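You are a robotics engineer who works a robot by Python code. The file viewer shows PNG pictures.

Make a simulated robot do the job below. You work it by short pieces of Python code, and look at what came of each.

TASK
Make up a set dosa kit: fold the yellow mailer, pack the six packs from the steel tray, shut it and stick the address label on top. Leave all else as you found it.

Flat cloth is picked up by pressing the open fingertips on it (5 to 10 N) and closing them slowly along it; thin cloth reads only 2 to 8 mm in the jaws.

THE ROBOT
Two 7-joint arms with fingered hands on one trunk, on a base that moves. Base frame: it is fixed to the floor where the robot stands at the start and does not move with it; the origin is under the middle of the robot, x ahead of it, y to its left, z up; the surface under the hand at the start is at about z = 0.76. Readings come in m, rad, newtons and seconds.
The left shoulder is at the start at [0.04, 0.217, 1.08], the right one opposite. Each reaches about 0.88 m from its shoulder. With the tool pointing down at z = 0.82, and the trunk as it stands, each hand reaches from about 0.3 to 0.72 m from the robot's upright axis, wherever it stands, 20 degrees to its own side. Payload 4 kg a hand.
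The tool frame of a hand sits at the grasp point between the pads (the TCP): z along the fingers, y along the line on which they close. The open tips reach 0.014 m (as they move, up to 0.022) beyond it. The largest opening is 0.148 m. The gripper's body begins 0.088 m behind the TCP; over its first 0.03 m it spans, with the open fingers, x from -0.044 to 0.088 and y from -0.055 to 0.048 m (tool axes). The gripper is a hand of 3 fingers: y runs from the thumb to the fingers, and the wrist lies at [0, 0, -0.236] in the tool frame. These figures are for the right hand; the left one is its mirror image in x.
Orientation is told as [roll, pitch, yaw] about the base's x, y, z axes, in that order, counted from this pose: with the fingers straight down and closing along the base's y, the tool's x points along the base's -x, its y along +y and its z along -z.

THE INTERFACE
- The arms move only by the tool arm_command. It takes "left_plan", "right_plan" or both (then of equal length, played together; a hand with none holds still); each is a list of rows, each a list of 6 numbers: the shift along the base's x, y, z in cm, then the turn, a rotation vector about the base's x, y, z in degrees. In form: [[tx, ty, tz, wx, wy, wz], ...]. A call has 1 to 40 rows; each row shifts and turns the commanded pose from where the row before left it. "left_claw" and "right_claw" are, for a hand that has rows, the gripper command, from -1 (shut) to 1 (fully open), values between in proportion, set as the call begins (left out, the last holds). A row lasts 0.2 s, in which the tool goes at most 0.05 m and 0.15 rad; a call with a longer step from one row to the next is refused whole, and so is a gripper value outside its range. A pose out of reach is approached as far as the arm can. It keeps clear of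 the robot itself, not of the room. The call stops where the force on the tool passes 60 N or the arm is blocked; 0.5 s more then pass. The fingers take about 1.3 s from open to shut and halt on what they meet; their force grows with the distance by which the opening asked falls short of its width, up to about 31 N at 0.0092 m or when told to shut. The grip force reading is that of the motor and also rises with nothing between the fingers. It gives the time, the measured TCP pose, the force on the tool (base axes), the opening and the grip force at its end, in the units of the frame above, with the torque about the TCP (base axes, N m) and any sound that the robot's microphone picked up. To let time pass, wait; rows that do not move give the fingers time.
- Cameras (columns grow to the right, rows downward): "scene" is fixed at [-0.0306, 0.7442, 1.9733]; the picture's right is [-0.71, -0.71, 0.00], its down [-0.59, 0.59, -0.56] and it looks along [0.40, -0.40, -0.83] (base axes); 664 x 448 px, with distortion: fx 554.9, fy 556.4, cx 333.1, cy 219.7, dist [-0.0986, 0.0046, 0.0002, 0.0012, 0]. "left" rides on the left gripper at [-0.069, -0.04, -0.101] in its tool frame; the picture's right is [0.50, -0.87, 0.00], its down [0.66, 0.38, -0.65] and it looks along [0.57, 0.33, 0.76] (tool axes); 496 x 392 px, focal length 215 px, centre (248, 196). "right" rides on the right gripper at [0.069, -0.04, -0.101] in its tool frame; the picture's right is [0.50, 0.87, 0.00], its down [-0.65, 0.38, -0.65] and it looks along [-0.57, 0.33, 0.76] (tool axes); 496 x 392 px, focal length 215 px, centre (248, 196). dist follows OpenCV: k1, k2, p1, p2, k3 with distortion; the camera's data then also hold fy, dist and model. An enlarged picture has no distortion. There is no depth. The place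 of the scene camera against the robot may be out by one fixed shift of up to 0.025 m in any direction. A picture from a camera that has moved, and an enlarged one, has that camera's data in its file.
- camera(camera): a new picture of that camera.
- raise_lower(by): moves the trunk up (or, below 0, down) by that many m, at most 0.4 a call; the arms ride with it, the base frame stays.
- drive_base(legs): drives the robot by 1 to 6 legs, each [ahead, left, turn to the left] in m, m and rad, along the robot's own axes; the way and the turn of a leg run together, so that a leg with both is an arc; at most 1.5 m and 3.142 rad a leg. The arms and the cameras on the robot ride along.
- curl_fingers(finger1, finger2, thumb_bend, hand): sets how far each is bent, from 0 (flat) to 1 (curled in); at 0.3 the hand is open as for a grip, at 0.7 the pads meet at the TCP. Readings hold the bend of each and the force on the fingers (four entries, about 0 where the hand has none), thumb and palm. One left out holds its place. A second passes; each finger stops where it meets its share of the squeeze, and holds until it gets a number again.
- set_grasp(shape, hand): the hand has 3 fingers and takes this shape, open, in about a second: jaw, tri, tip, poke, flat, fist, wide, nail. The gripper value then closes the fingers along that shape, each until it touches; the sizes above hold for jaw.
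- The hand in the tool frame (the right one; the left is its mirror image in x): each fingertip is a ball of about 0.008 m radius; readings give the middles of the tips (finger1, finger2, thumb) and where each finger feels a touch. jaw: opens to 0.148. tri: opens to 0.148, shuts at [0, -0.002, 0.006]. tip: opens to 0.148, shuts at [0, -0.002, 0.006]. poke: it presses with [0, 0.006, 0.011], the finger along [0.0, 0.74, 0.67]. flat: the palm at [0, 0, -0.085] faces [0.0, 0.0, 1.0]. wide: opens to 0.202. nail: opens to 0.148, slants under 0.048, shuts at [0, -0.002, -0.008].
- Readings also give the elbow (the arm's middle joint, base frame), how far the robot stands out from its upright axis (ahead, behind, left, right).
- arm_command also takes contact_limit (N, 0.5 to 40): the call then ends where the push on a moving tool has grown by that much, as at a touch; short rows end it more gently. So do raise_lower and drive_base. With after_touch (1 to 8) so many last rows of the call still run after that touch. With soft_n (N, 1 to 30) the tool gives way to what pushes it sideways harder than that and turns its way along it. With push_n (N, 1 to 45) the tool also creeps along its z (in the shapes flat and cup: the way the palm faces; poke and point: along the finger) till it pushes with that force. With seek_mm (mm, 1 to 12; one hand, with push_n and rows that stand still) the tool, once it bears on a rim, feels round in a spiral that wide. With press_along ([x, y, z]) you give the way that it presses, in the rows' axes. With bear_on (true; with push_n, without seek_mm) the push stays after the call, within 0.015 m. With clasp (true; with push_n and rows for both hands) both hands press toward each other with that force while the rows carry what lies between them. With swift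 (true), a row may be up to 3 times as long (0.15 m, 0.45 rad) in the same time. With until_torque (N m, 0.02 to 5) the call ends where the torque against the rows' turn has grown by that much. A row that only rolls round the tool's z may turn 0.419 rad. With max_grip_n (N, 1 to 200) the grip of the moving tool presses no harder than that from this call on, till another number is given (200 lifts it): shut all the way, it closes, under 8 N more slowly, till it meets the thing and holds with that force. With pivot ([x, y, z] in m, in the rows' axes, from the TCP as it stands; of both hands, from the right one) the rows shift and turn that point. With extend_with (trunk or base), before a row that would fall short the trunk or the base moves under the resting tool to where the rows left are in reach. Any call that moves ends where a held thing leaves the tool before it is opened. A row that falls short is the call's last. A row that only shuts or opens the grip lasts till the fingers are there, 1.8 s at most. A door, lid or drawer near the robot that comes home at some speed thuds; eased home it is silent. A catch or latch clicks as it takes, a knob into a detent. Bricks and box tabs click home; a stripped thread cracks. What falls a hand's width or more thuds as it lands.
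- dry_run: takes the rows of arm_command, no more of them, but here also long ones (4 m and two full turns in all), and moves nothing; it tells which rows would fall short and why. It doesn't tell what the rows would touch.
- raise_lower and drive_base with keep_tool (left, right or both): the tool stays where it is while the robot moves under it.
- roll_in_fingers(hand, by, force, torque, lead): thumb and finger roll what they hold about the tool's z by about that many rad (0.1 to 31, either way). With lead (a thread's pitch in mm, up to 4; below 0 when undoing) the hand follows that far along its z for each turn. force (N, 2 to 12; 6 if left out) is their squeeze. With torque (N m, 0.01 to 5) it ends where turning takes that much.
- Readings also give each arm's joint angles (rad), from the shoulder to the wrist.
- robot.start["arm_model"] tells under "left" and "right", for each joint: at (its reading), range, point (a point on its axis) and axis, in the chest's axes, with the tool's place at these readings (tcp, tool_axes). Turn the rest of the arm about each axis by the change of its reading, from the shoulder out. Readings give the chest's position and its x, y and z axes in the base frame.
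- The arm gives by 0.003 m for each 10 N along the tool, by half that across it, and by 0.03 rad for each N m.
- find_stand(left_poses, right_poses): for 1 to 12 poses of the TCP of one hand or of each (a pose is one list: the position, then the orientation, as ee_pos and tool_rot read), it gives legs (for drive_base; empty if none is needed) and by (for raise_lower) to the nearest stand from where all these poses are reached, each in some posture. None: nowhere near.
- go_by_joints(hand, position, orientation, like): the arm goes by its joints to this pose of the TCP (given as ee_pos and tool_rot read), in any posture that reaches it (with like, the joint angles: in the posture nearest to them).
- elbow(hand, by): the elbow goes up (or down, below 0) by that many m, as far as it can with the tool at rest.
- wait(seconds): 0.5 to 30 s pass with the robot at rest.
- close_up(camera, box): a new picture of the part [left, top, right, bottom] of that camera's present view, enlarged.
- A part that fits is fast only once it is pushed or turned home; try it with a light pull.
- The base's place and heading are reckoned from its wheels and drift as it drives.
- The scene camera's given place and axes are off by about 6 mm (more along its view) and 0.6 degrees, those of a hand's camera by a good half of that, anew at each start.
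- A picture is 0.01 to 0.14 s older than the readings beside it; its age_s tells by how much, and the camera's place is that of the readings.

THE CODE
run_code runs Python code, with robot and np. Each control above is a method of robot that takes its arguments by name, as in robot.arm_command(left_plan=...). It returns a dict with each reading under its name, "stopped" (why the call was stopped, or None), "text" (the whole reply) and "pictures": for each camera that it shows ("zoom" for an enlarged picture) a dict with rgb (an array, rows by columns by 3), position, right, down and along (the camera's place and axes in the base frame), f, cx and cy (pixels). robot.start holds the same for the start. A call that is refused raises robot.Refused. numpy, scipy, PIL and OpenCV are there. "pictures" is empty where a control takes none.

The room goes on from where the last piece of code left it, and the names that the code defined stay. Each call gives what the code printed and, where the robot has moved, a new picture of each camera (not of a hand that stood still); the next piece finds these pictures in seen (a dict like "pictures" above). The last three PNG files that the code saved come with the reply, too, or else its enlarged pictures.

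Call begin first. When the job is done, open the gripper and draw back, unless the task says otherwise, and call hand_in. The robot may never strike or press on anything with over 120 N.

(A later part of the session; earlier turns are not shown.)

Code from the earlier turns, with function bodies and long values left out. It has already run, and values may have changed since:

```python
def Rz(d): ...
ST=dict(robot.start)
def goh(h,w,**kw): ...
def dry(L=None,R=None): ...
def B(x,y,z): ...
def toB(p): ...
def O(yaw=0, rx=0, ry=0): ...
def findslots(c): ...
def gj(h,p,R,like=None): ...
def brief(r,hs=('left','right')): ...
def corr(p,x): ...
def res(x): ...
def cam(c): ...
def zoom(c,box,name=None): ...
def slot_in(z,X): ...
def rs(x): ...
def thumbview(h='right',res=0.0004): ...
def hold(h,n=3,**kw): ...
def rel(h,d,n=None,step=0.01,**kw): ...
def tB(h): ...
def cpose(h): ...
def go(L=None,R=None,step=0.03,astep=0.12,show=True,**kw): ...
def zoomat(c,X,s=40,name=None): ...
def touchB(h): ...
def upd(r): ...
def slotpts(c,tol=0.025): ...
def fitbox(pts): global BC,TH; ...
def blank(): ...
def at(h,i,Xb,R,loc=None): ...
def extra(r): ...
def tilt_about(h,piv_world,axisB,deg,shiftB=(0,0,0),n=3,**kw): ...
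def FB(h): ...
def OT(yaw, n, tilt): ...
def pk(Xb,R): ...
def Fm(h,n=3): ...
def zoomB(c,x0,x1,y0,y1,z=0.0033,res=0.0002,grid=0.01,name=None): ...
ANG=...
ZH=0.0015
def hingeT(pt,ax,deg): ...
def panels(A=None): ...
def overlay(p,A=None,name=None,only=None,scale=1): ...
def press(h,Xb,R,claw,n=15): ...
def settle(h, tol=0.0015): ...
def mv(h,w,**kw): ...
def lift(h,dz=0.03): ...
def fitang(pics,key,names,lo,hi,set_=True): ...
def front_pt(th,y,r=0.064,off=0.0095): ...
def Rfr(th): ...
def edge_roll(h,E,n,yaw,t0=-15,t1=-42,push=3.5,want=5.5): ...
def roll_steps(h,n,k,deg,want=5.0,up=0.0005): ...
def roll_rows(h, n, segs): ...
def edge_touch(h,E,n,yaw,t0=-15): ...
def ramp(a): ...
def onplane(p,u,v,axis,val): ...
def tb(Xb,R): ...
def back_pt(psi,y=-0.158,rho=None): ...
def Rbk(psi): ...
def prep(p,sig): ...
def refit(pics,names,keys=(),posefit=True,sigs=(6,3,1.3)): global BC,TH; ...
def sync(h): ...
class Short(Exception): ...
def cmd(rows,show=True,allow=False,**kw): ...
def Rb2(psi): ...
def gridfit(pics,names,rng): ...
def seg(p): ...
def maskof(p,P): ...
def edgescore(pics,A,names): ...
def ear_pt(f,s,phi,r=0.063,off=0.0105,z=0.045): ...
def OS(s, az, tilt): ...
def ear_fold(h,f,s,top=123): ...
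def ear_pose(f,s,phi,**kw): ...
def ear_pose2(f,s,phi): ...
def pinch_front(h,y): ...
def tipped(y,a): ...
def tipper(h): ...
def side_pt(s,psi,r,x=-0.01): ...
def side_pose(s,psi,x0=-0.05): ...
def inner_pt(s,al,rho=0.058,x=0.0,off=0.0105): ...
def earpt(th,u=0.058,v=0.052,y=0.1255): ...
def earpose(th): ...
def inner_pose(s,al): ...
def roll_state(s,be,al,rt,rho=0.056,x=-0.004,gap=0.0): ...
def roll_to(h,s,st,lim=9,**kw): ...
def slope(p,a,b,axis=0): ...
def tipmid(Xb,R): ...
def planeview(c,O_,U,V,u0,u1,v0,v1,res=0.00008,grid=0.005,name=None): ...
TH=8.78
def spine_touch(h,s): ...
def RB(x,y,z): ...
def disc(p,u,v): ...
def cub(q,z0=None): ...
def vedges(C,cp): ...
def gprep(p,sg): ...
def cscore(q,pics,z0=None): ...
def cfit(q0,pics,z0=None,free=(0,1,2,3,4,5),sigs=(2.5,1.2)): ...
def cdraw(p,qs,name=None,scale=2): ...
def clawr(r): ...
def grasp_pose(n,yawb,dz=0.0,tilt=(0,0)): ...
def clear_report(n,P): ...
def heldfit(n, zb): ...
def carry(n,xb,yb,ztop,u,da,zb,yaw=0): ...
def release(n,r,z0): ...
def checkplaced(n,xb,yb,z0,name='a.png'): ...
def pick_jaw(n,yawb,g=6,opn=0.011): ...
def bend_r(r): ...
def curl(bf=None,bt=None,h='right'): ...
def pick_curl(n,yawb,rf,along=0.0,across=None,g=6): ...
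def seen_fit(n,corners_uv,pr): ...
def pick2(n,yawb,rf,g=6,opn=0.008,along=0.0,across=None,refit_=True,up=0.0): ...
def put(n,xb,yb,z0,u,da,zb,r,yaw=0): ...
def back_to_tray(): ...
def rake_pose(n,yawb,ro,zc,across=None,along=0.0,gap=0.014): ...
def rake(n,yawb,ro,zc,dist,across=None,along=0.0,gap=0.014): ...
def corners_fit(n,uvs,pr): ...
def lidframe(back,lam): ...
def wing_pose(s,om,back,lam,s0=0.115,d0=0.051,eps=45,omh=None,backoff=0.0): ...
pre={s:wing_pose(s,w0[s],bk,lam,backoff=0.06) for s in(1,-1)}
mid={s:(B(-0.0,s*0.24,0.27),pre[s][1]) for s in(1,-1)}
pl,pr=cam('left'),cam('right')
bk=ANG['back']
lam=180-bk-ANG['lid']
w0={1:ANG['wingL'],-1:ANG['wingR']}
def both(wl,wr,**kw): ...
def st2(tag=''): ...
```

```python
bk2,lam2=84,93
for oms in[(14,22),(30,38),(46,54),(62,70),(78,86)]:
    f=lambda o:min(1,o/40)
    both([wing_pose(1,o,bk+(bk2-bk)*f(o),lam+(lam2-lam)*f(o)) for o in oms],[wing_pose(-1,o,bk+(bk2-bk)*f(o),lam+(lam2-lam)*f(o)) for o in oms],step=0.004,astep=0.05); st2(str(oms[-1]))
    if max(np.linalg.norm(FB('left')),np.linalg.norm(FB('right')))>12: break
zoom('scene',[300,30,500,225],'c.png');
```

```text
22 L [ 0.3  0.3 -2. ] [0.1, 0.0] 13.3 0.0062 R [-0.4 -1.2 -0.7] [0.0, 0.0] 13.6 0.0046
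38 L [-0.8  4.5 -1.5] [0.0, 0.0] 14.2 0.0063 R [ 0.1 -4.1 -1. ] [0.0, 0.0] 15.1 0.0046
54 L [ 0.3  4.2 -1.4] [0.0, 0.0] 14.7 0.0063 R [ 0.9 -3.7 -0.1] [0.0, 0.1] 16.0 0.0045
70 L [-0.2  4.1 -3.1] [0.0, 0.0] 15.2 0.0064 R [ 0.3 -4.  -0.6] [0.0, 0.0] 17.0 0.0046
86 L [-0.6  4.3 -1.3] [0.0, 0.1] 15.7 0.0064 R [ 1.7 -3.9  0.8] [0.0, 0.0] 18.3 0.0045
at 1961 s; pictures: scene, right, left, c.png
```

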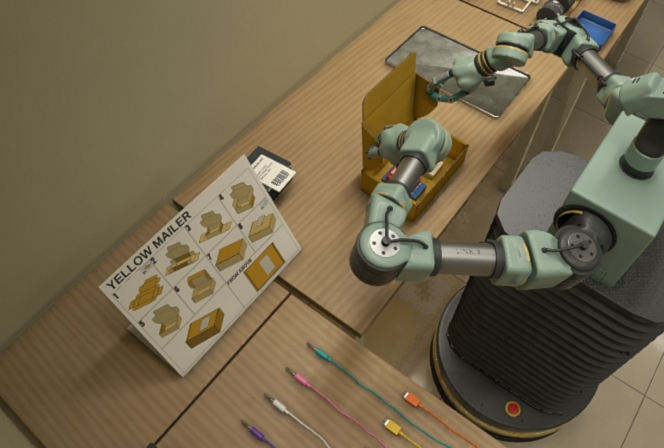

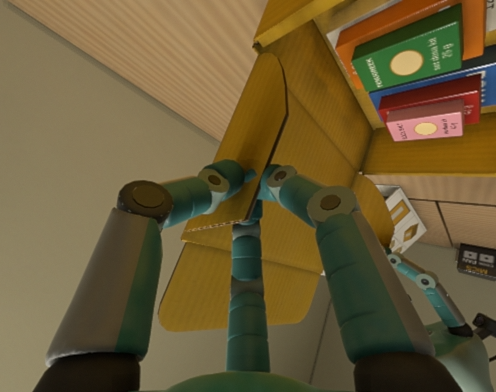

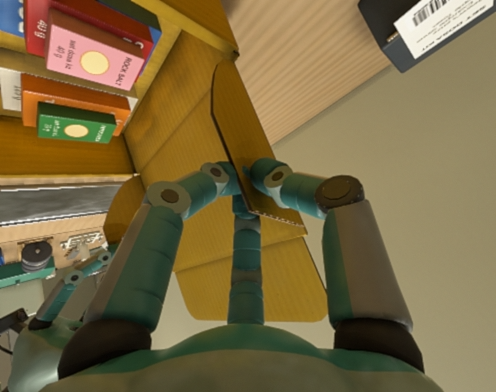

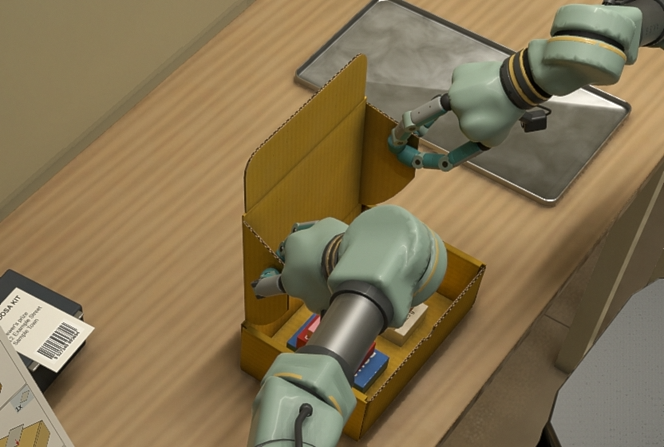

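```python
oms=(94,101,108)
both([wing_pose(1,o,bk2,lam2) for o in oms],[wing_pose(-1,o,bk2,lam2) for o in oms],step=0.004,astep=0.05); st2('108')
t0=ST['time_s']
for k in range(8):
    r=upd(robot.wait(seconds=5 if k<3 else 15)); print(round(ST['time_s']-t0),np.round(FB('left'),2),np.round(FB('right'),2),extra(r))
pl,pr=cam('left'),cam('right'); ANG.update(wingL=106,wingR=106,back=84,lid=3)
refit([pl,pr],['back','lid','sideL','sideR','wingL','wingR','tuck'],keys=('back','lid','wingR','wingL'),sigs=(4,2,1.3),posefit=False)
overlay(pl,None,'a.png',scale=1.5); overlay(pr,None,'b.png',scale=1.5);
```

```text
108 L [ 0.2  4.4 -0.7] [0.0, 0.0] 17.9 0.0067 R [-0.2 -4.3 -0.6] [0.1, 0.0] 19.8 0.0045
5 [ 0.46  4.07 -1.5 ] [ 0.67 -3.9  -0.9 ] 
10 [ 0.87  4.13 -2.1 ] [ 0.03 -4.23 -1.2 ] 
15 [-0.01  3.52 -1.9 ] [-0.12 -2.9  -1.7 ] 
30 [ 0.26  3.19 -1.3 ] [-0.43 -2.97 -1.7 ] 
45 [ 0.64  3.95 -1.8 ] [ 0.88 -3.82 -0.5 ] 
60 [-0.5   4.48  0.1 ] [ 0.37 -2.96 -1.3 ] 
75 [ 0.67  4.15 -1.8 ] [ 0.78 -3.81 -0.8 ] 
90 [ 0.21  3.7  -1.5 ] [ 0.17 -3.84 -1.1 ] 
refit shift mm None dth 0.00 {'back': np.float64(83.9), 'lid': np.float64(2.1), 'wingR': np.float64(104.8), 'wingL': np.float64(103.7)}
at 2052 s; pictures: scene, right, left, a.png, b.png
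```

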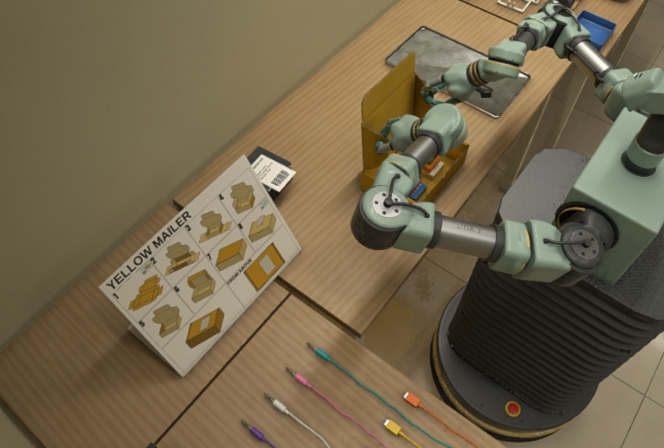

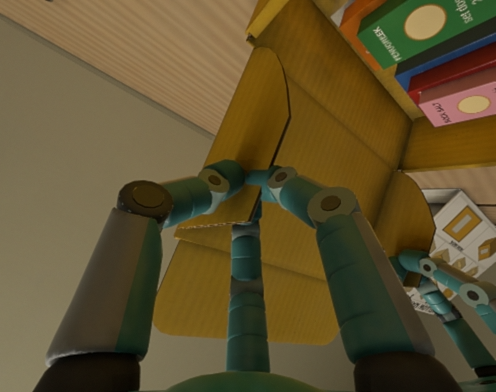

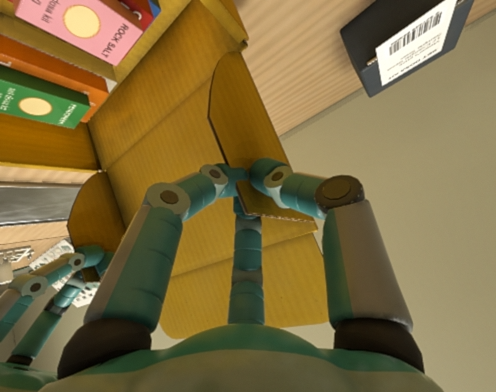

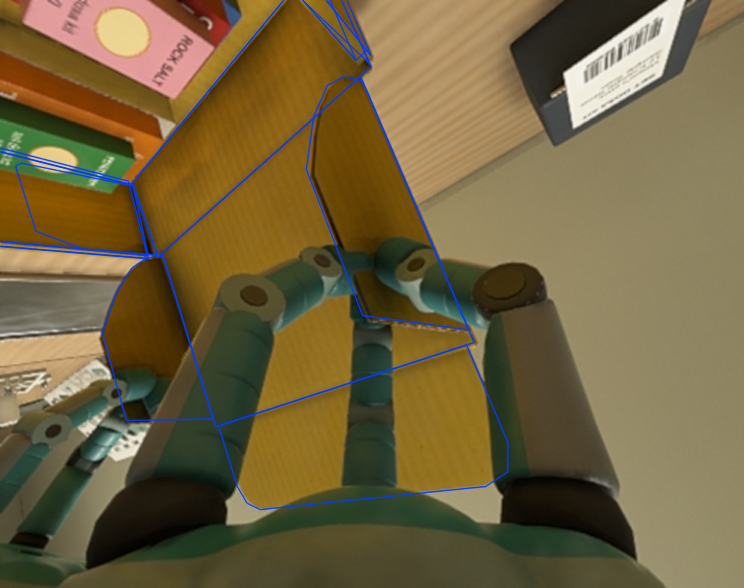

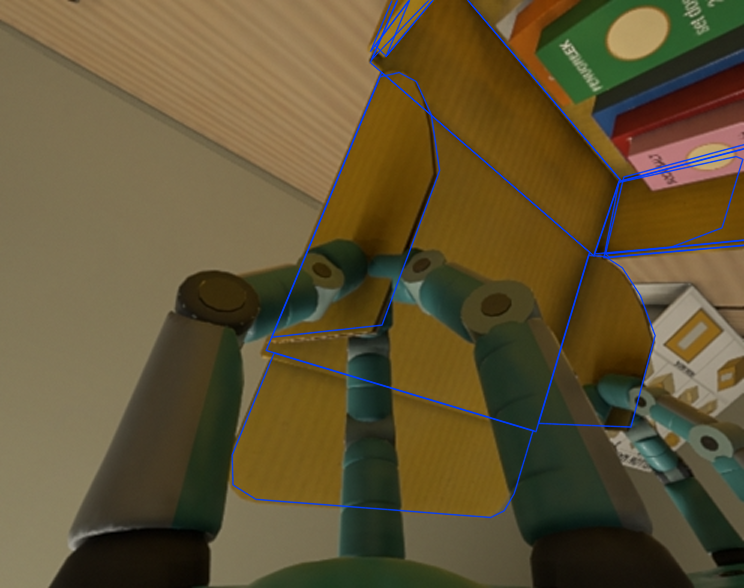

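```python
for o in (101,94,87,80,73):
    both([wing_pose(1,o,bk2,lam2)],[wing_pose(-1,o,bk2,lam2)],step=0.004,astep=0.05)
    r=upd(robot.wait(seconds=1)); print(o,np.round(FB('left'),2),np.round(FB('right'),2))
    if FB('left')[1]-FB('right')[1]<0.8: break
cmd({'left':[[0]*6]*5,'right':[[0]*6]*5},show=False,left_claw=-0.45,right_claw=-0.45,allow=True); st2('open')
pl,pr=cam('left'),cam('right'); ANG.update(wingL=o,wingR=o)
refit([pl,pr],['back','lid','sideL','sideR','wingL','wingR','tuck'],keys=('back','lid','wingR','wingL'),sigs=(4,2,1.3),posefit=False)
overlay(pl,None,'a.png',scale=1.5); overlay(pr,None,'b.png',scale=1.5);
```

```text
101 [-0.33  1.55 -2.6 ] [ 0.98 -2.93  0.5 ]
94 [ 0.39  1.67 -2.1 ] [ 0.21 -0.83  0.6 ]
87 [-1.31  0.85 -2.9 ] [-0.51 -0.95 -0.6 ]
80 [-0.75  1.39 -1.9 ] [ 1.02 -0.82  1.9 ]
73 [ 0.53 -0.66  0.6 ] [-0.53 -0.24  1.4 ]
open L [ 0.3 -0.   0.1] [0.0, 0.0] 0.2 0.0401 R [ 0.6 -0.9 -1. ] [0.0, 0.0] 0.0 0.0403
refit shift mm None dth 0.00 {'back': np.float64(83.7), 'lid': np.float64(2.1), 'wingR': np.float64(74.6), 'wingL': np.float64(71.7)}
at 2065 s; pictures: scene, right, left, a.png, b.png
```

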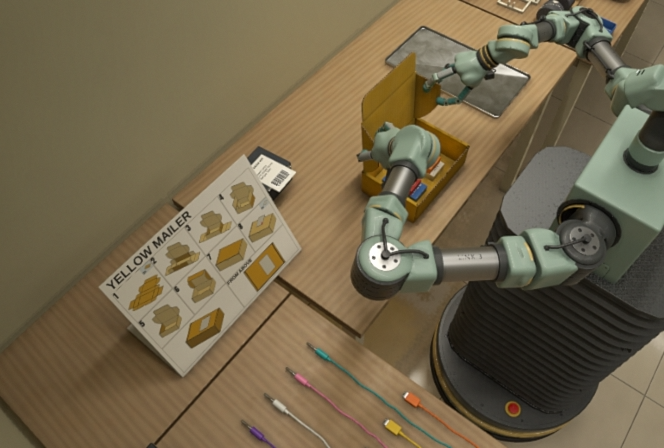

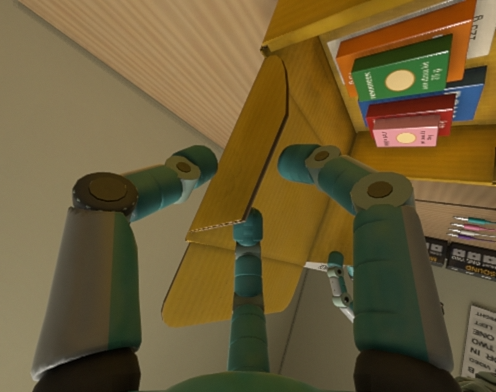

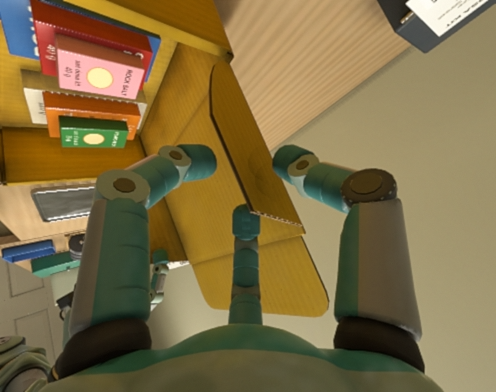

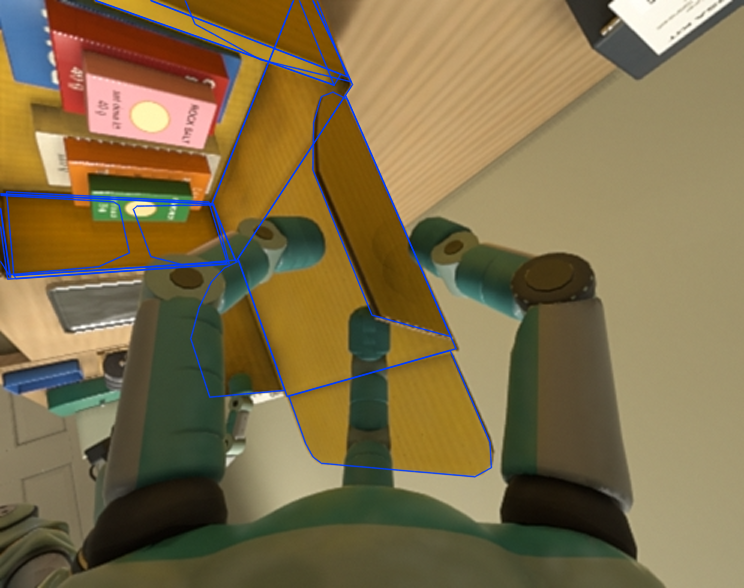

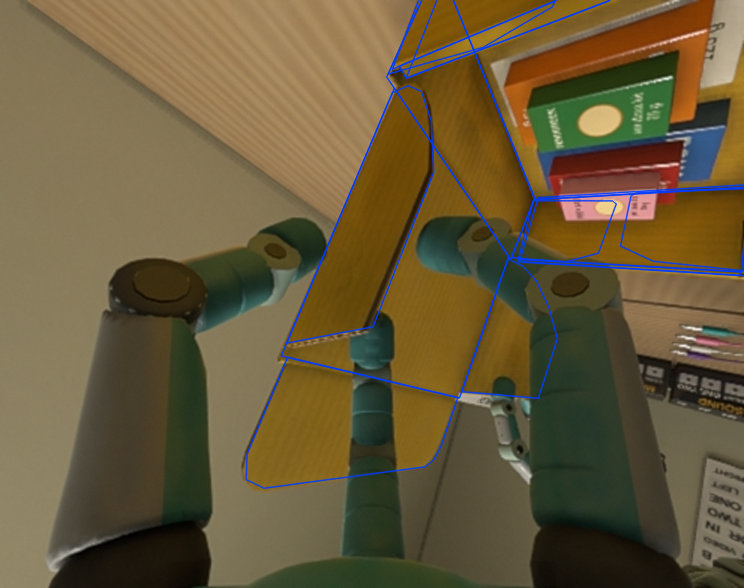

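```python
sync('left'); sync('right')
both([wing_pose(1,73,bk2,lam2,backoff=0.07)],[wing_pose(-1,73,bk2,lam2,backoff=0.07)],step=0.012)
mv('left',[(B(-0.08,0.24,0.24),O(170,-10,-10))])
def tuck_pose(ph,back,lam,r0=0.055,phh=None,backoff=0.0,y0=0.0):
    Hh,es,n=lidframe(back,lam); phh=20+0.52*ph if phh is None else phh
    w=lambda a:es*np.cos(np.radians(a))+n*np.sin(np.radians(a)); wi=lambda a:-es*np.sin(np.radians(a))+n*np.cos(np.radians(a))
    P=Hh+es*0.164+w(ph)*r0+np.array([0,y0,0]); z=-w(phh); y=wi(phh); R=Rz(TH)@np.stack([np.cross(y,z),y,z],1)
    return (B(*P)-R@np.array([0,-0.002,0.006+backoff]),R)
bk=ANG['back']; lam=180-bk-ANG['lid']
P=tuck_pose(0,bk,lam,backoff=0.05)
W=[(B(-0.02,-0.17,0.33),P[1]),(B(0.03,-0.05,0.37),P[1]),P]
dry(R=W+[tuck_pose(a,bk,lam) for a in(0,30,60,95)])
```

```text
every row is in reach
right fingertips at the last pose, as now bent (base frame): [[0.536, -0.103, 0.985], [0.531, -0.055, 0.985], [0.551, -0.077, 1.023]]
at 2072 s; pictures: scene, right, left
```

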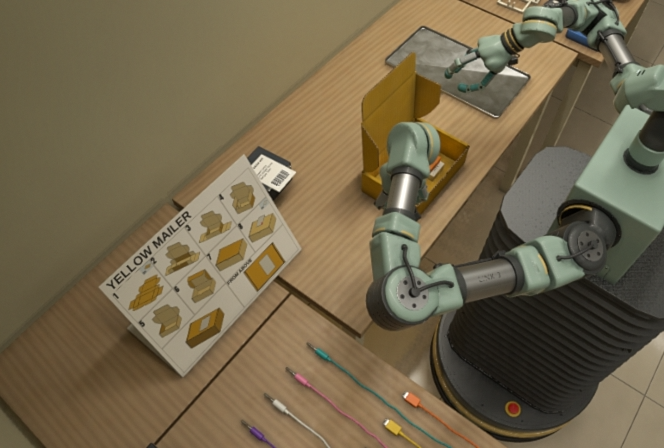

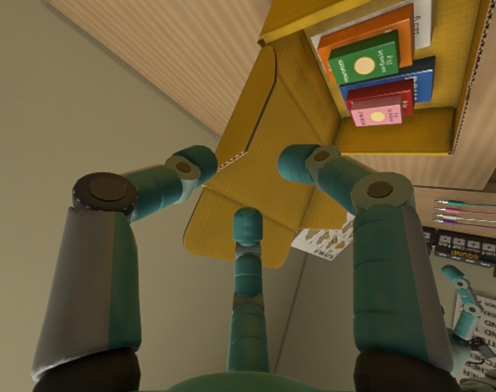

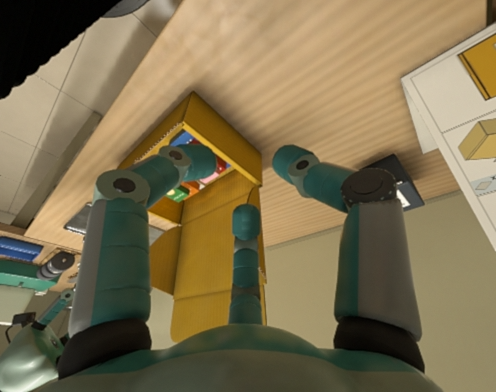

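```python
mv('right',W); pl,pr=cam('left'),cam('right')
refit([pl,pr],['back','lid','wingL','wingR','tuck'],keys=('lid','tuck'),sigs=(4,2,1.3),posefit=False)
overlay(pl,None,'a.png',scale=1.4); overlay(pr,None,'b.png',scale=1.4); print(tB('right').tolist(),toB(ST['right_elbow']),ST['right_joint angles'])
```

```text
refit shift mm None dth 0.00 {'lid': np.float64(2.5), 'tuck': np.float64(-0.7)}
[[0.0795, -0.0251, 0.342], [0.0808, 0.0227, 0.3421], [0.121, -0.0003, 0.3537]] [-0.1348 -0.219   0.5096] [2.096, 0.072, -1.634, 1.096, -2.002, 2.018, 0.346]
at 2078 s; pictures: scene, right, a.png, b.png
```

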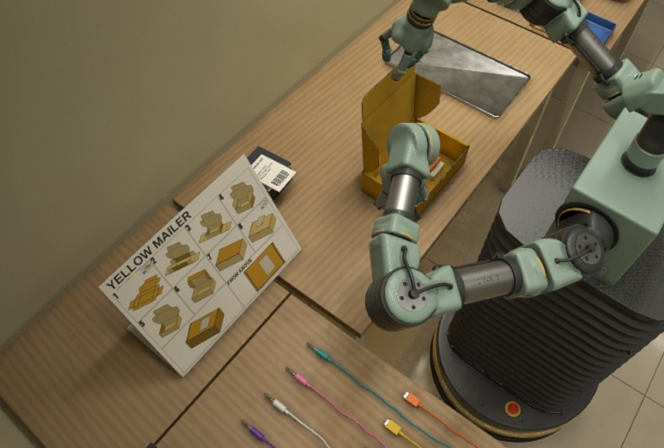

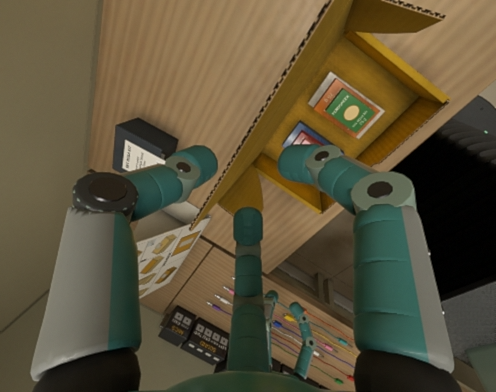

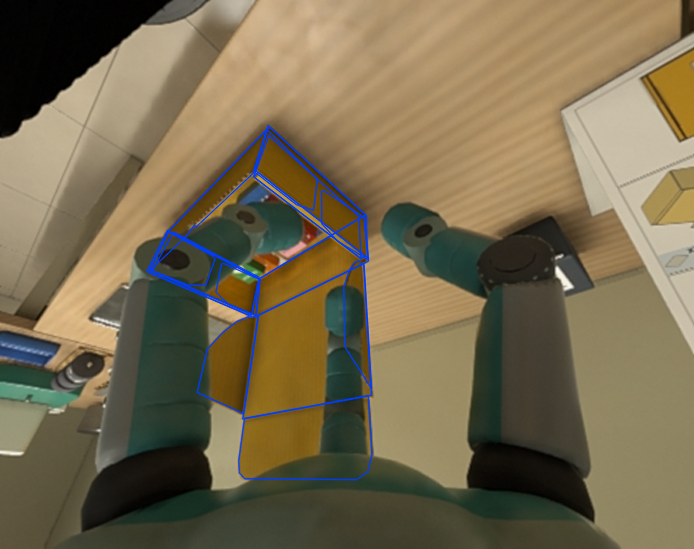

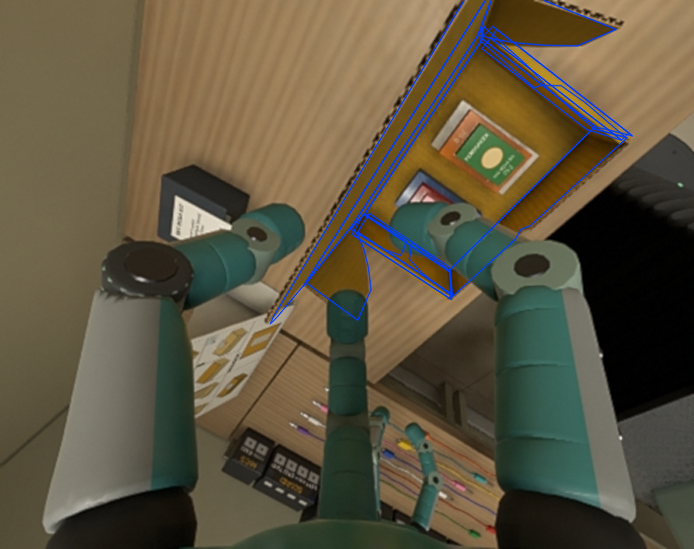

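```python
h='right'; bk=ANG['back']; lam=180-bk-ANG['lid']
mv(h,[tuck_pose(0,bk,lam,backoff=b) for b in(0.025,0)],step=0.008); print(np.round(FB(h),1),ST['right_finger forces'])
hold(h,7,right_claw=-1,max_grip_n=20,show=False); print(np.round(FB(h),1),ST['right_finger forces'],tB(h).tolist())
for phs in[(8,15),(22,29),(36,43),(50,57),(64,71),(78,85),(92,)]:
    goh(h,[tuck_pose(a,bk,lam-min(2,a/5)) for a in phs],step=0.004,astep=0.05,show=False); print(phs[-1],np.round(FB(h),1),ST['right_finger forces'][4],ST['right_grip_width'])
    if np.linalg.norm(FB(h))>16: break
pl,pr=cam('left'),cam('right'); ANG.update(tuck=phs[-1]-3)
refit([pl,pr],['back','lid','wingL','wingR','tuck'],keys=('lid','tuck'),sigs=(4,2,1.3),posefit=False)
overlay(pl,None,'a.png',scale=1.4); zoom('scene',[300,30,500,225],'c.png');
```

```text
[-0.1  0.8  1.3] [0.0, 0.1, 0.0, 0.0, 0.0, 0.0]
[-1.2 -1.  -0.4] [0.0, 0.0, 0.0, 0.1, 18.6, 0.1] [[0.1008, -0.0049, 0.2958], [0.1011, 0.0054, 0.2975], [0.1148, -0.0004, 0.299]]
15 [-0.4 -1.3  2.2] 19.7 0.0027
29 [-0.3 -2.1  8.4] 21.4 0.0027
43 [-1.2 -0.7  9. ] 21.1 0.003
57 [-2.1 -0.5  9.9] 22.3 0.0031
71 [-1.3  0.6  8.3] 24.3 0.0035
85 [-0.6  1.2  6. ] 26.0 0.0036
92 [-0.9  0.6  6.5] 27.3 0.0036
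refit shift mm None dth 0.00 {'lid': np.float64(4.0), 'tuck': np.float64(90.3)}
at 2094 s; pictures: scene, right, a.png, c.png
```

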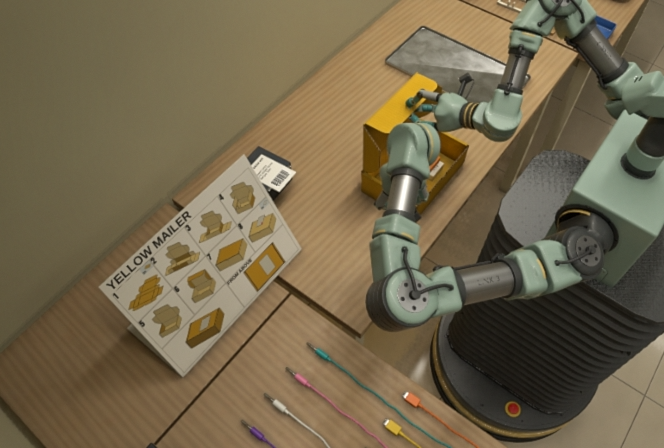

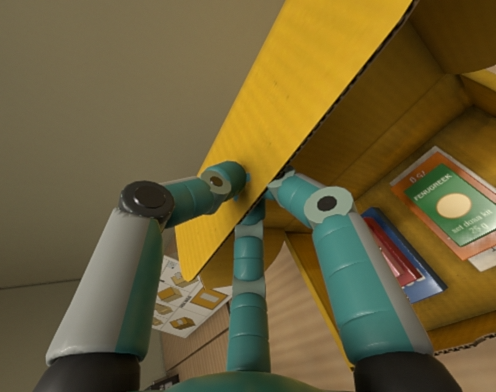

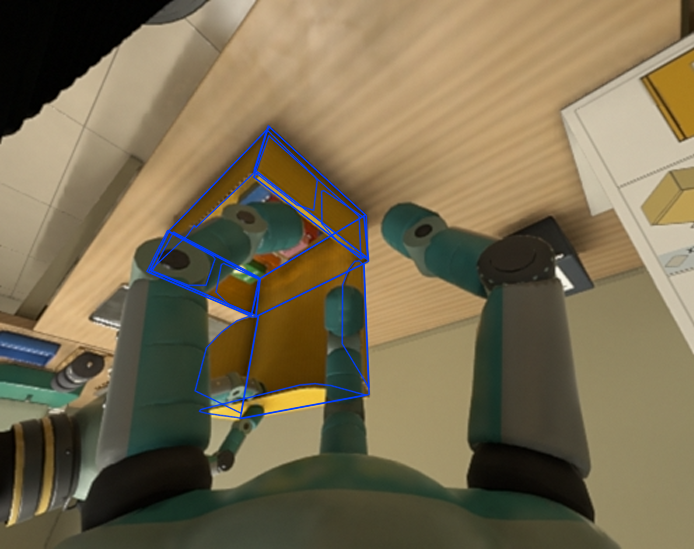

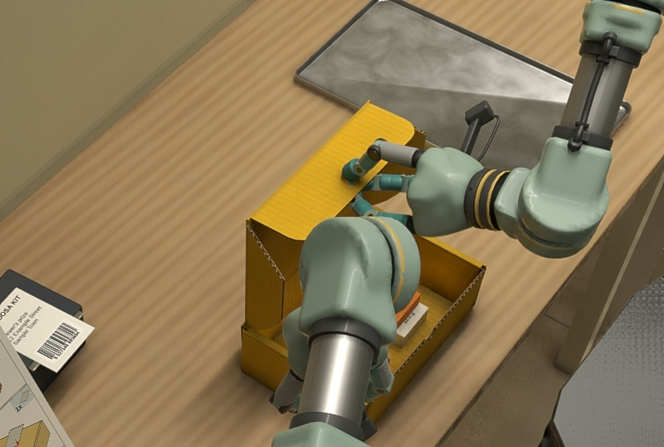

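```python
for a in (84,76,68,62):
    goh(h,tuck_pose(a,bk,lam-2),step=0.004,astep=0.05,show=False); print(a,np.round(FB(h),1))
hold(h,5,right_claw=-0.45,show=False,allow=True); sync(h); print(ST['right_finger forces'])
goh(h,tuck_pose(62,bk,lam-2,backoff=0.06),step=0.01,show=False)
mv(h,[(B(-0.04,-0.12,0.31),cpose(h)[1]),(B(-0.06,-0.24,0.24),O(10,10,-10))])
pl,pr=cam('left'),cam('right'); ANG.update(tuck=62)
refit([pl,pr],['front','sideL','sideR','back','lid','wingL','wingR','tuck'],keys=('back','lid','tuck','wingL','wingR'),sigs=(4,2,1.3))
overlay(pl,None,'a.png',scale=1.4); overlay(pr,None,'b.png',scale=1.4); zoom('scene',[300,30,500,225],'c.png');
```

```text
84 [-0.5  0.1  3.2]
76 [-0.9  0.9  2.6]
68 [-0.1  1.4  2.8]
62 [-0.2 -0.6  0.2]
[0.0, 0.0, 0.1, 0.0, 0.1, 0.1]
refit shift mm [-0.8 -0. ] dth -0.38 {'back': np.float64(84.0), 'lid': np.float64(1.6), 'tuck': np.float64(60.7), 'wingL': np.float64(76.8), 'wingR': np.float64(75.9)}
at 2108 s; pictures: scene, right, a.png, b.png, c.png
```

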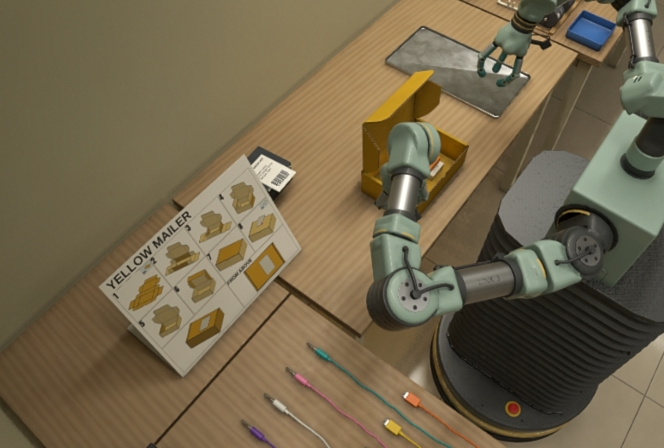

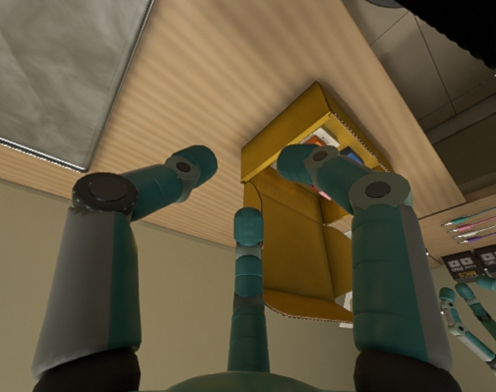

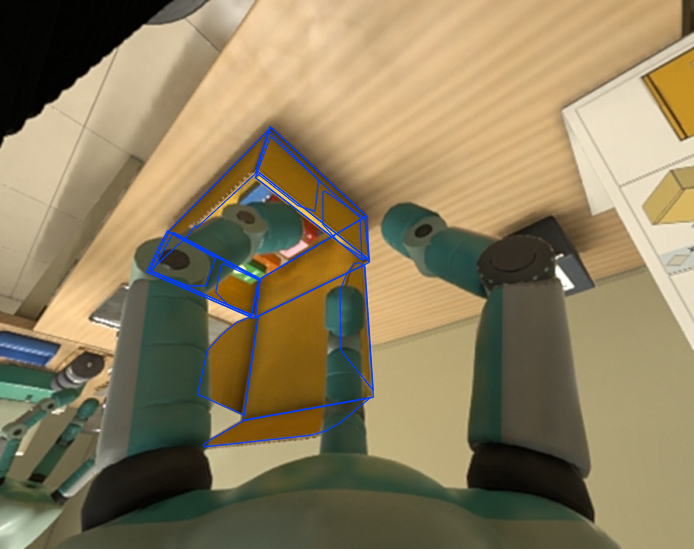

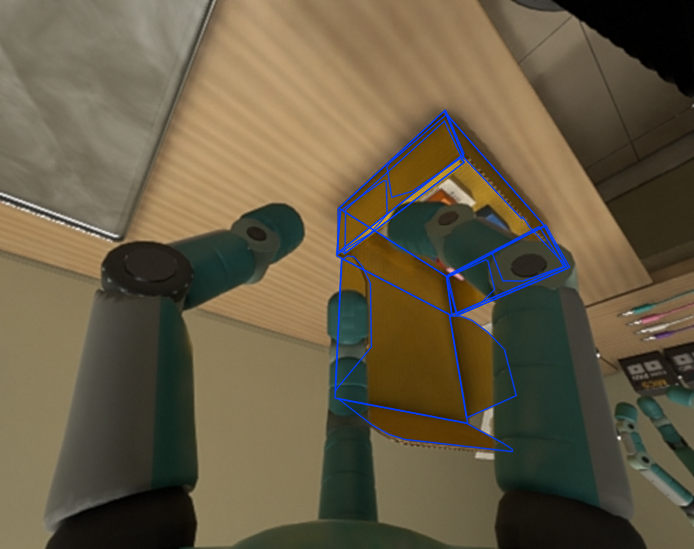

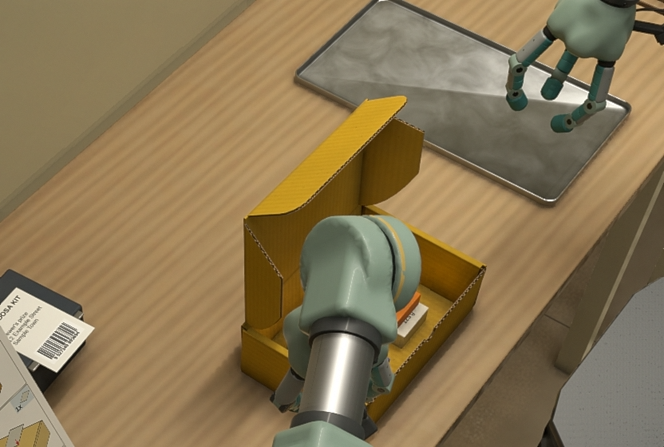

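```python
def wpush(s,om,back,lam,s0=0.122,d0=0.045,off=0.0):
    Hh,es,n=lidframe(back,lam); Y=np.array([0,s,0.]); a=np.radians(om)
    w=Y*np.cos(a)+n*np.sin(a); wi=-Y*np.sin(a)+n*np.cos(a)
    P=Hh+es*s0+Y*0.1172+w*d0-wi*0.0115+Y*off; R=OS(s,-12,60)
    return (B(*P)-R@np.array([0,0.004,0.006]),R)
bk=ANG['back']; lam=180-bk-ANG['lid']
dry(L=[wpush(1,76,bk,lam,off=0.05),wpush(1,99,bk,lam),wpush(1,99,90,60),wpush(1,99,90,33)],R=[wpush(-1,76,bk,lam,off=0.05),wpush(-1,99,bk,lam),wpush(-1,99,90,60),wpush(-1,99,90,33)])
both([wpush(1,76,bk,lam,off=0.06),wpush(1,76,bk,lam,off=0.012)],[wpush(-1,76,bk,lam,off=0.06),wpush(-1,76,bk,lam,off=0.012)],left_claw=-1,right_claw=-1,max_grip_n=20,step=0.02); settle('left'); settle('right')
print(tB('left').tolist(),tB('right').tolist(),toB(ST['left_elbow']),toB(ST['right_elbow']))
for o in(78,88,98):
    both([wpush(1,o,bk,lam)],[wpush(-1,o,bk,lam)],step=0.003); st2(str(o))
pl,pr=cam('left'),cam('right'); ANG.update(wingL=97,wingR=97)
refit([pl,pr],['back','lid','wingL','wingR','tuck'],keys=('lid','wingL','wingR'),sigs=(3,1.3),posefit=False)
overlay(pl,None,'a.png',scale=1.4); overlay(pr,None,'b.png',scale=1.4); zoom('scene',[300,30,500,225],'c.png'); print(touchB('left'),touchB('right'))
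```

```text
every row is in reach
left fingertips at the last pose, as now bent (base frame): [[0.41, 0.022, 0.876], [0.456, 0.037, 0.876], [0.426, 0.049, 0.839]]
right fingertips at the last pose, as now bent (base frame): [[0.433, -0.202, 0.875], [0.481, -0.208, 0.875], [0.455, -0.226, 0.838]]
[[0.0574, 0.1498, 0.2035], [0.0671, 0.1531, 0.2028], [0.0612, 0.1551, 0.1958]] [[0.0555, -0.1483, 0.2032], [0.0655, -0.1505, 0.203], [0.0594, -0.1548, 0.1944]] [-0.2265  0.4965  0.2969] [-0.219  -0.5117  0.3136]
78 L [ 0.7  0.6 -0.1] [0.0, 0.0] 0.0 0.0 R [ 0.4  0.2 -0.2] [0.0, 0.0] 0.1 0.0
88 L [ 0.3  0.6 -0.4] [0.1, 0.0] 0.0 0.0 R [ 0.4 -0.5 -0.2] [0.1, 0.1] 0.1 0.0
98 L [0.7 1.8 0.1] [0.0, 0.1] 0.0 0.0 R [-0.1 -1.2 -0.1] [0.1, 0.0] 0.0 0.0
refit shift mm None dth 0.00 {'lid': np.float64(3.7), 'wingL': np.float64(99.5), 'wingR': np.float64(95.1)}
[None, None, None] [None, None, None]
at 2121 s; pictures: scene, right, left, a.png, b.png, c.png
```

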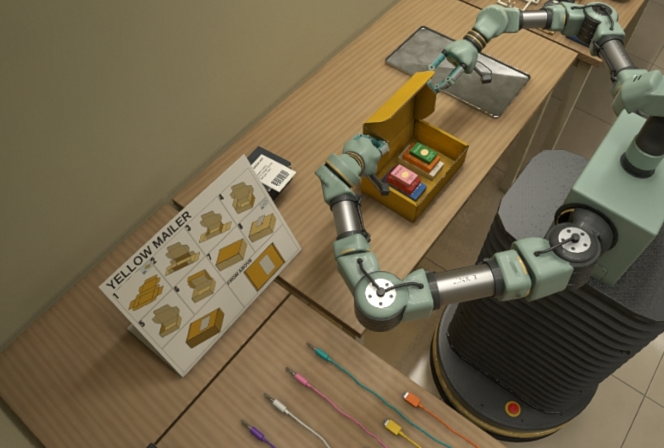

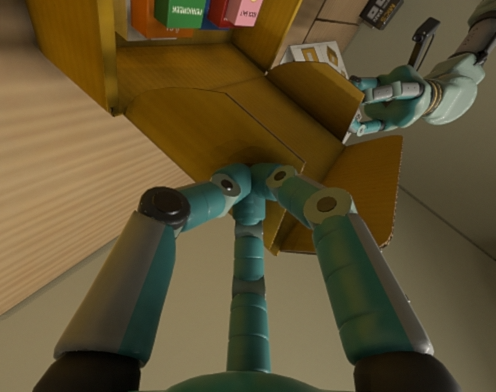

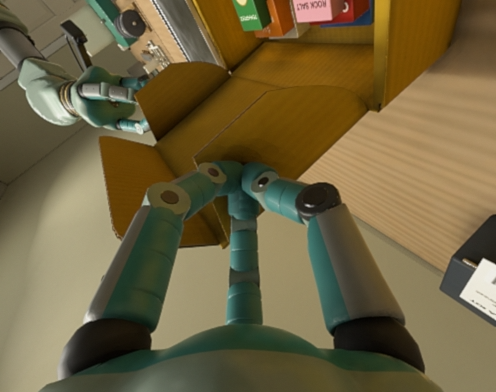

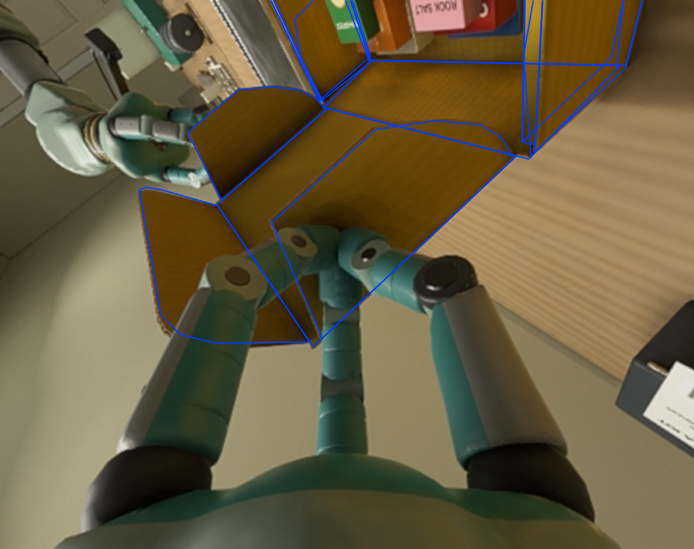

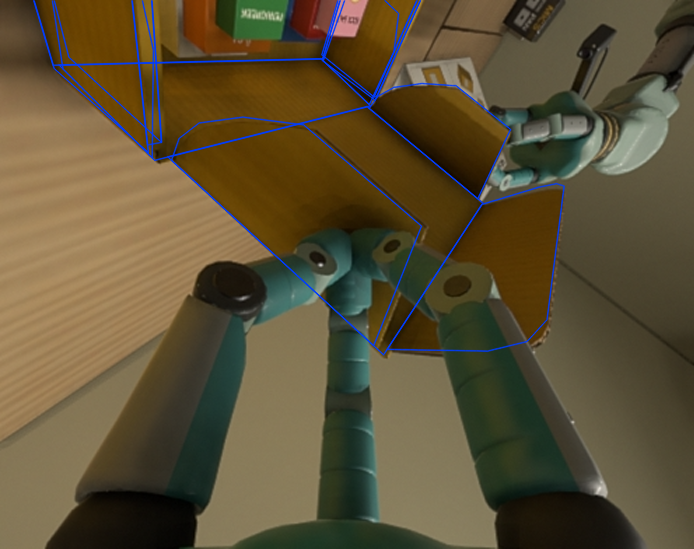

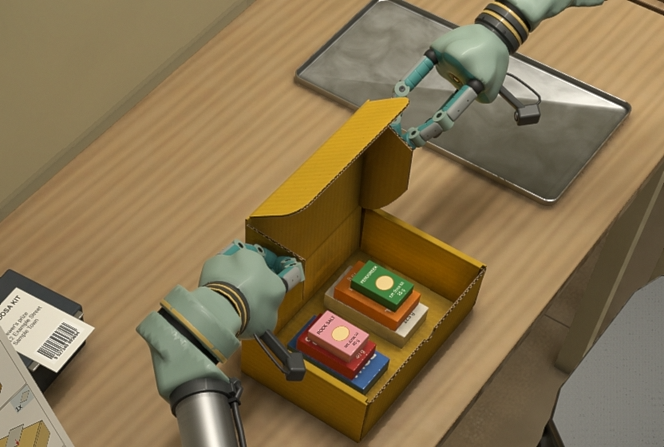

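```python
oL,oR=100,103
both([wpush(1,oL,bk,lam)],[wpush(-1,oR,bk,lam)],step=0.003); st2('in')
def lidstep(ls):
    bf=lambda l:float(np.interp(l,[80,94],[89.5,84]))
    both([wpush(1,oL,bf(l),l) for l in ls],[wpush(-1,oR,bf(l),l) for l in ls],step=0.003); st2(str(ls[-1]))
def lidlook(l,keys=('back','lid','wingL','wingR'),**kw):
    global pl,pr
    pl,pr=cam('left'),cam('right'); ANG.update(lid=180-ANG['back']-l,**kw)
    refit([pl,pr],['back','lid','wingL','wingR','tuck','sideL','sideR','front'],keys=keys,sigs=(5,3,1.3),posefit=False); print('lam',180-ANG['back']-ANG['lid'])
    overlay(pl,None,'a.png',scale=1.4); overlay(pr,None,'b.png',scale=1.4); zoom('scene',[300,30,500,225],'c.png')
lidstep((90,85,80)); lidstep((76,72))
ANG['back']=89; lidlook(73)
```

```text
in L [0.1 1.6 0.6] [0.1, 0.0] 0.0 0.0 R [-0.5 -2.1 -0.9] [0.0, 0.1] 0.0 0.0
80 L [-0.4  0.5 -0.3] [0.0, 0.0] 0.1 0.0 R [-0.2 -0.7  0.8] [0.0, 0.1] 0.0 0.0
72 L [ 0.9  0.8 -0.2] [0.0, 0.1] 0.0 0.0 R [ 0.6 -0.5 -0.3] [0.0, 0.0] 0.0 0.0
refit shift mm None dth 0.00 {'back': np.float64(85.1), 'lid': np.float64(-0.8), 'wingL': np.float64(85.4), 'wingR': np.float64(98.9)}
lam 95.74311453871707
at 2128 s; pictures: scene, right, left, a.png, b.png, c.png
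```

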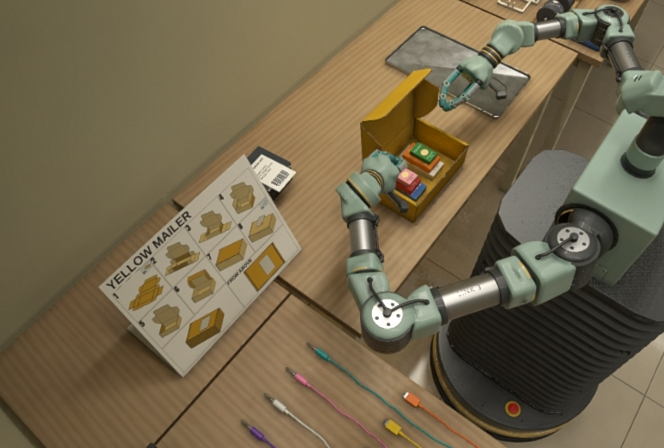

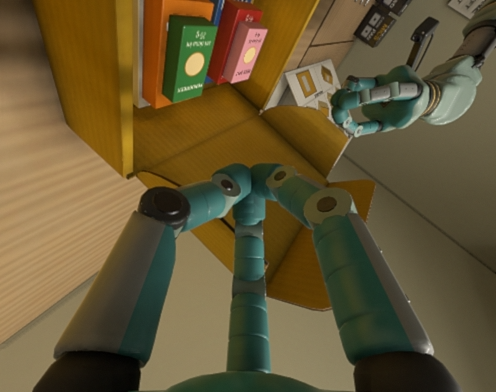

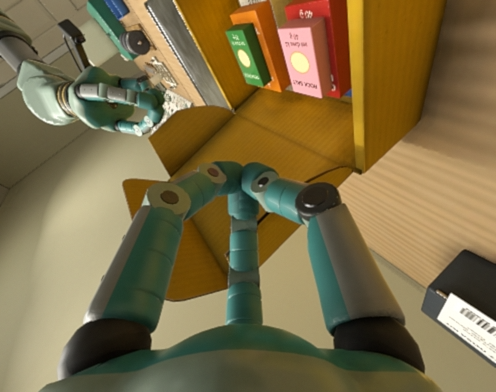

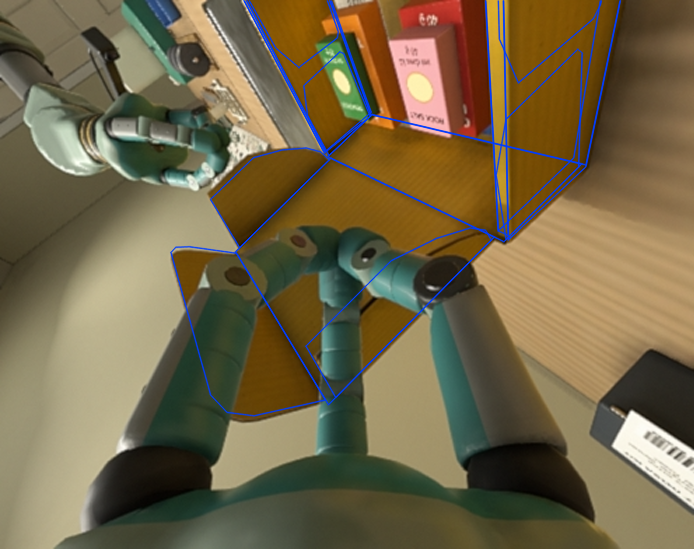

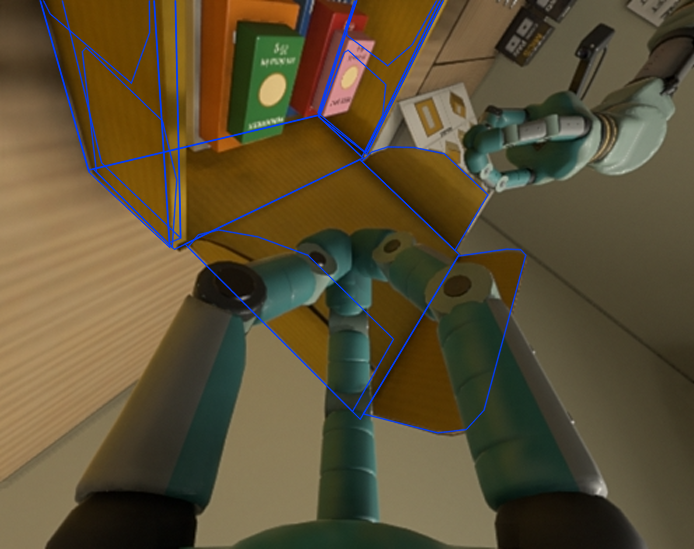

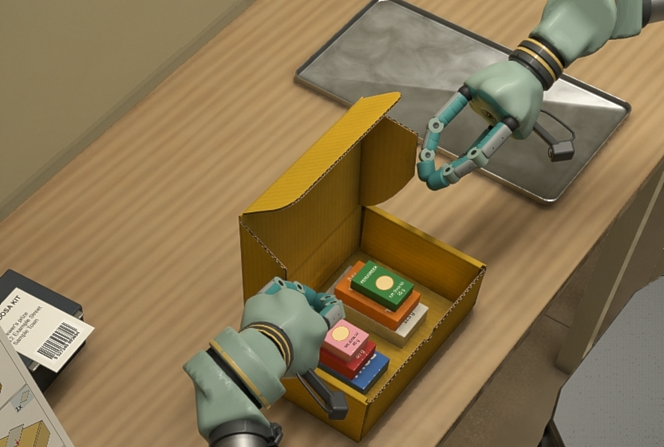

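```python
pL,RL=cpose('left'); pR,RR=cpose('right'); Yb=Rz(TH)@np.array([0,1,0.])
both([(pL+Yb*0.06,RL)],[(pR-Yb*0.06,RR)],step=0.006)
def wcorner(s,om,back,lam,s0=0.102,d0=0.042,off=0.0,gap=0.0):
    Hh,es,n=lidframe(back,lam); Y=np.array([0,s,0.]); a=np.radians(om)
    w=Y*np.cos(a)+n*np.sin(a); wi=-Y*np.sin(a)+n*np.cos(a)
    F=Hh+es*s0+Y*0.1172+w*d0-wi*0.0105; T=Hh+es*s0+Y*(0.1172-0.015)-n*(0.0075+gap)
    y=(F-T); sep=np.linalg.norm(y); y/=sep; z=np.cross(y,es); z*=-np.sign(z@Y); R=Rz(TH)@np.stack([np.cross(y,z),y,z],1); r=sep/1.5
    return (B(*(T+Y*off))-R@np.array([0,-r,0.006]),R),r
ANG.update(back=84.5,wingL=77,wingR=77); lidlook(95,keys=('back','lid','wingL','wingR'))
bk=ANG['back']; lam=180-bk-ANG['lid']
print(wcorner(-1,100,bk,lam)[1],np.round(toB(wcorner(-1,100,bk,lam)[0][0]-wcorner(-1,100,bk,lam)[0][1][:,2]*0.236),3))
dry(R=[wcorner(-1,100,bk,lam,off=0.06)[0],wcorner(-1,100,bk,lam)[0],wcorner(-1,100,90,70)[0],wcorner(-1,100,90,43)[0]])
```

```text
refit shift mm None dth 0.00 {'back': np.float64(83.9), 'lid': np.float64(0.7), 'wingL': np.float64(74.7), 'wingR': np.float64(77.9)}
lam 95.38377456747997
0.03586825405854503 [ 0.157 -0.342  0.175]
every row is in reach
right fingertips at the last pose, as now bent (base frame): [[0.494, -0.2, 0.886], [0.487, -0.201, 0.892], [0.496, -0.196, 0.894]]
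at 2130 s; pictures: scene, right, left, a.png, b.png, c.png
```

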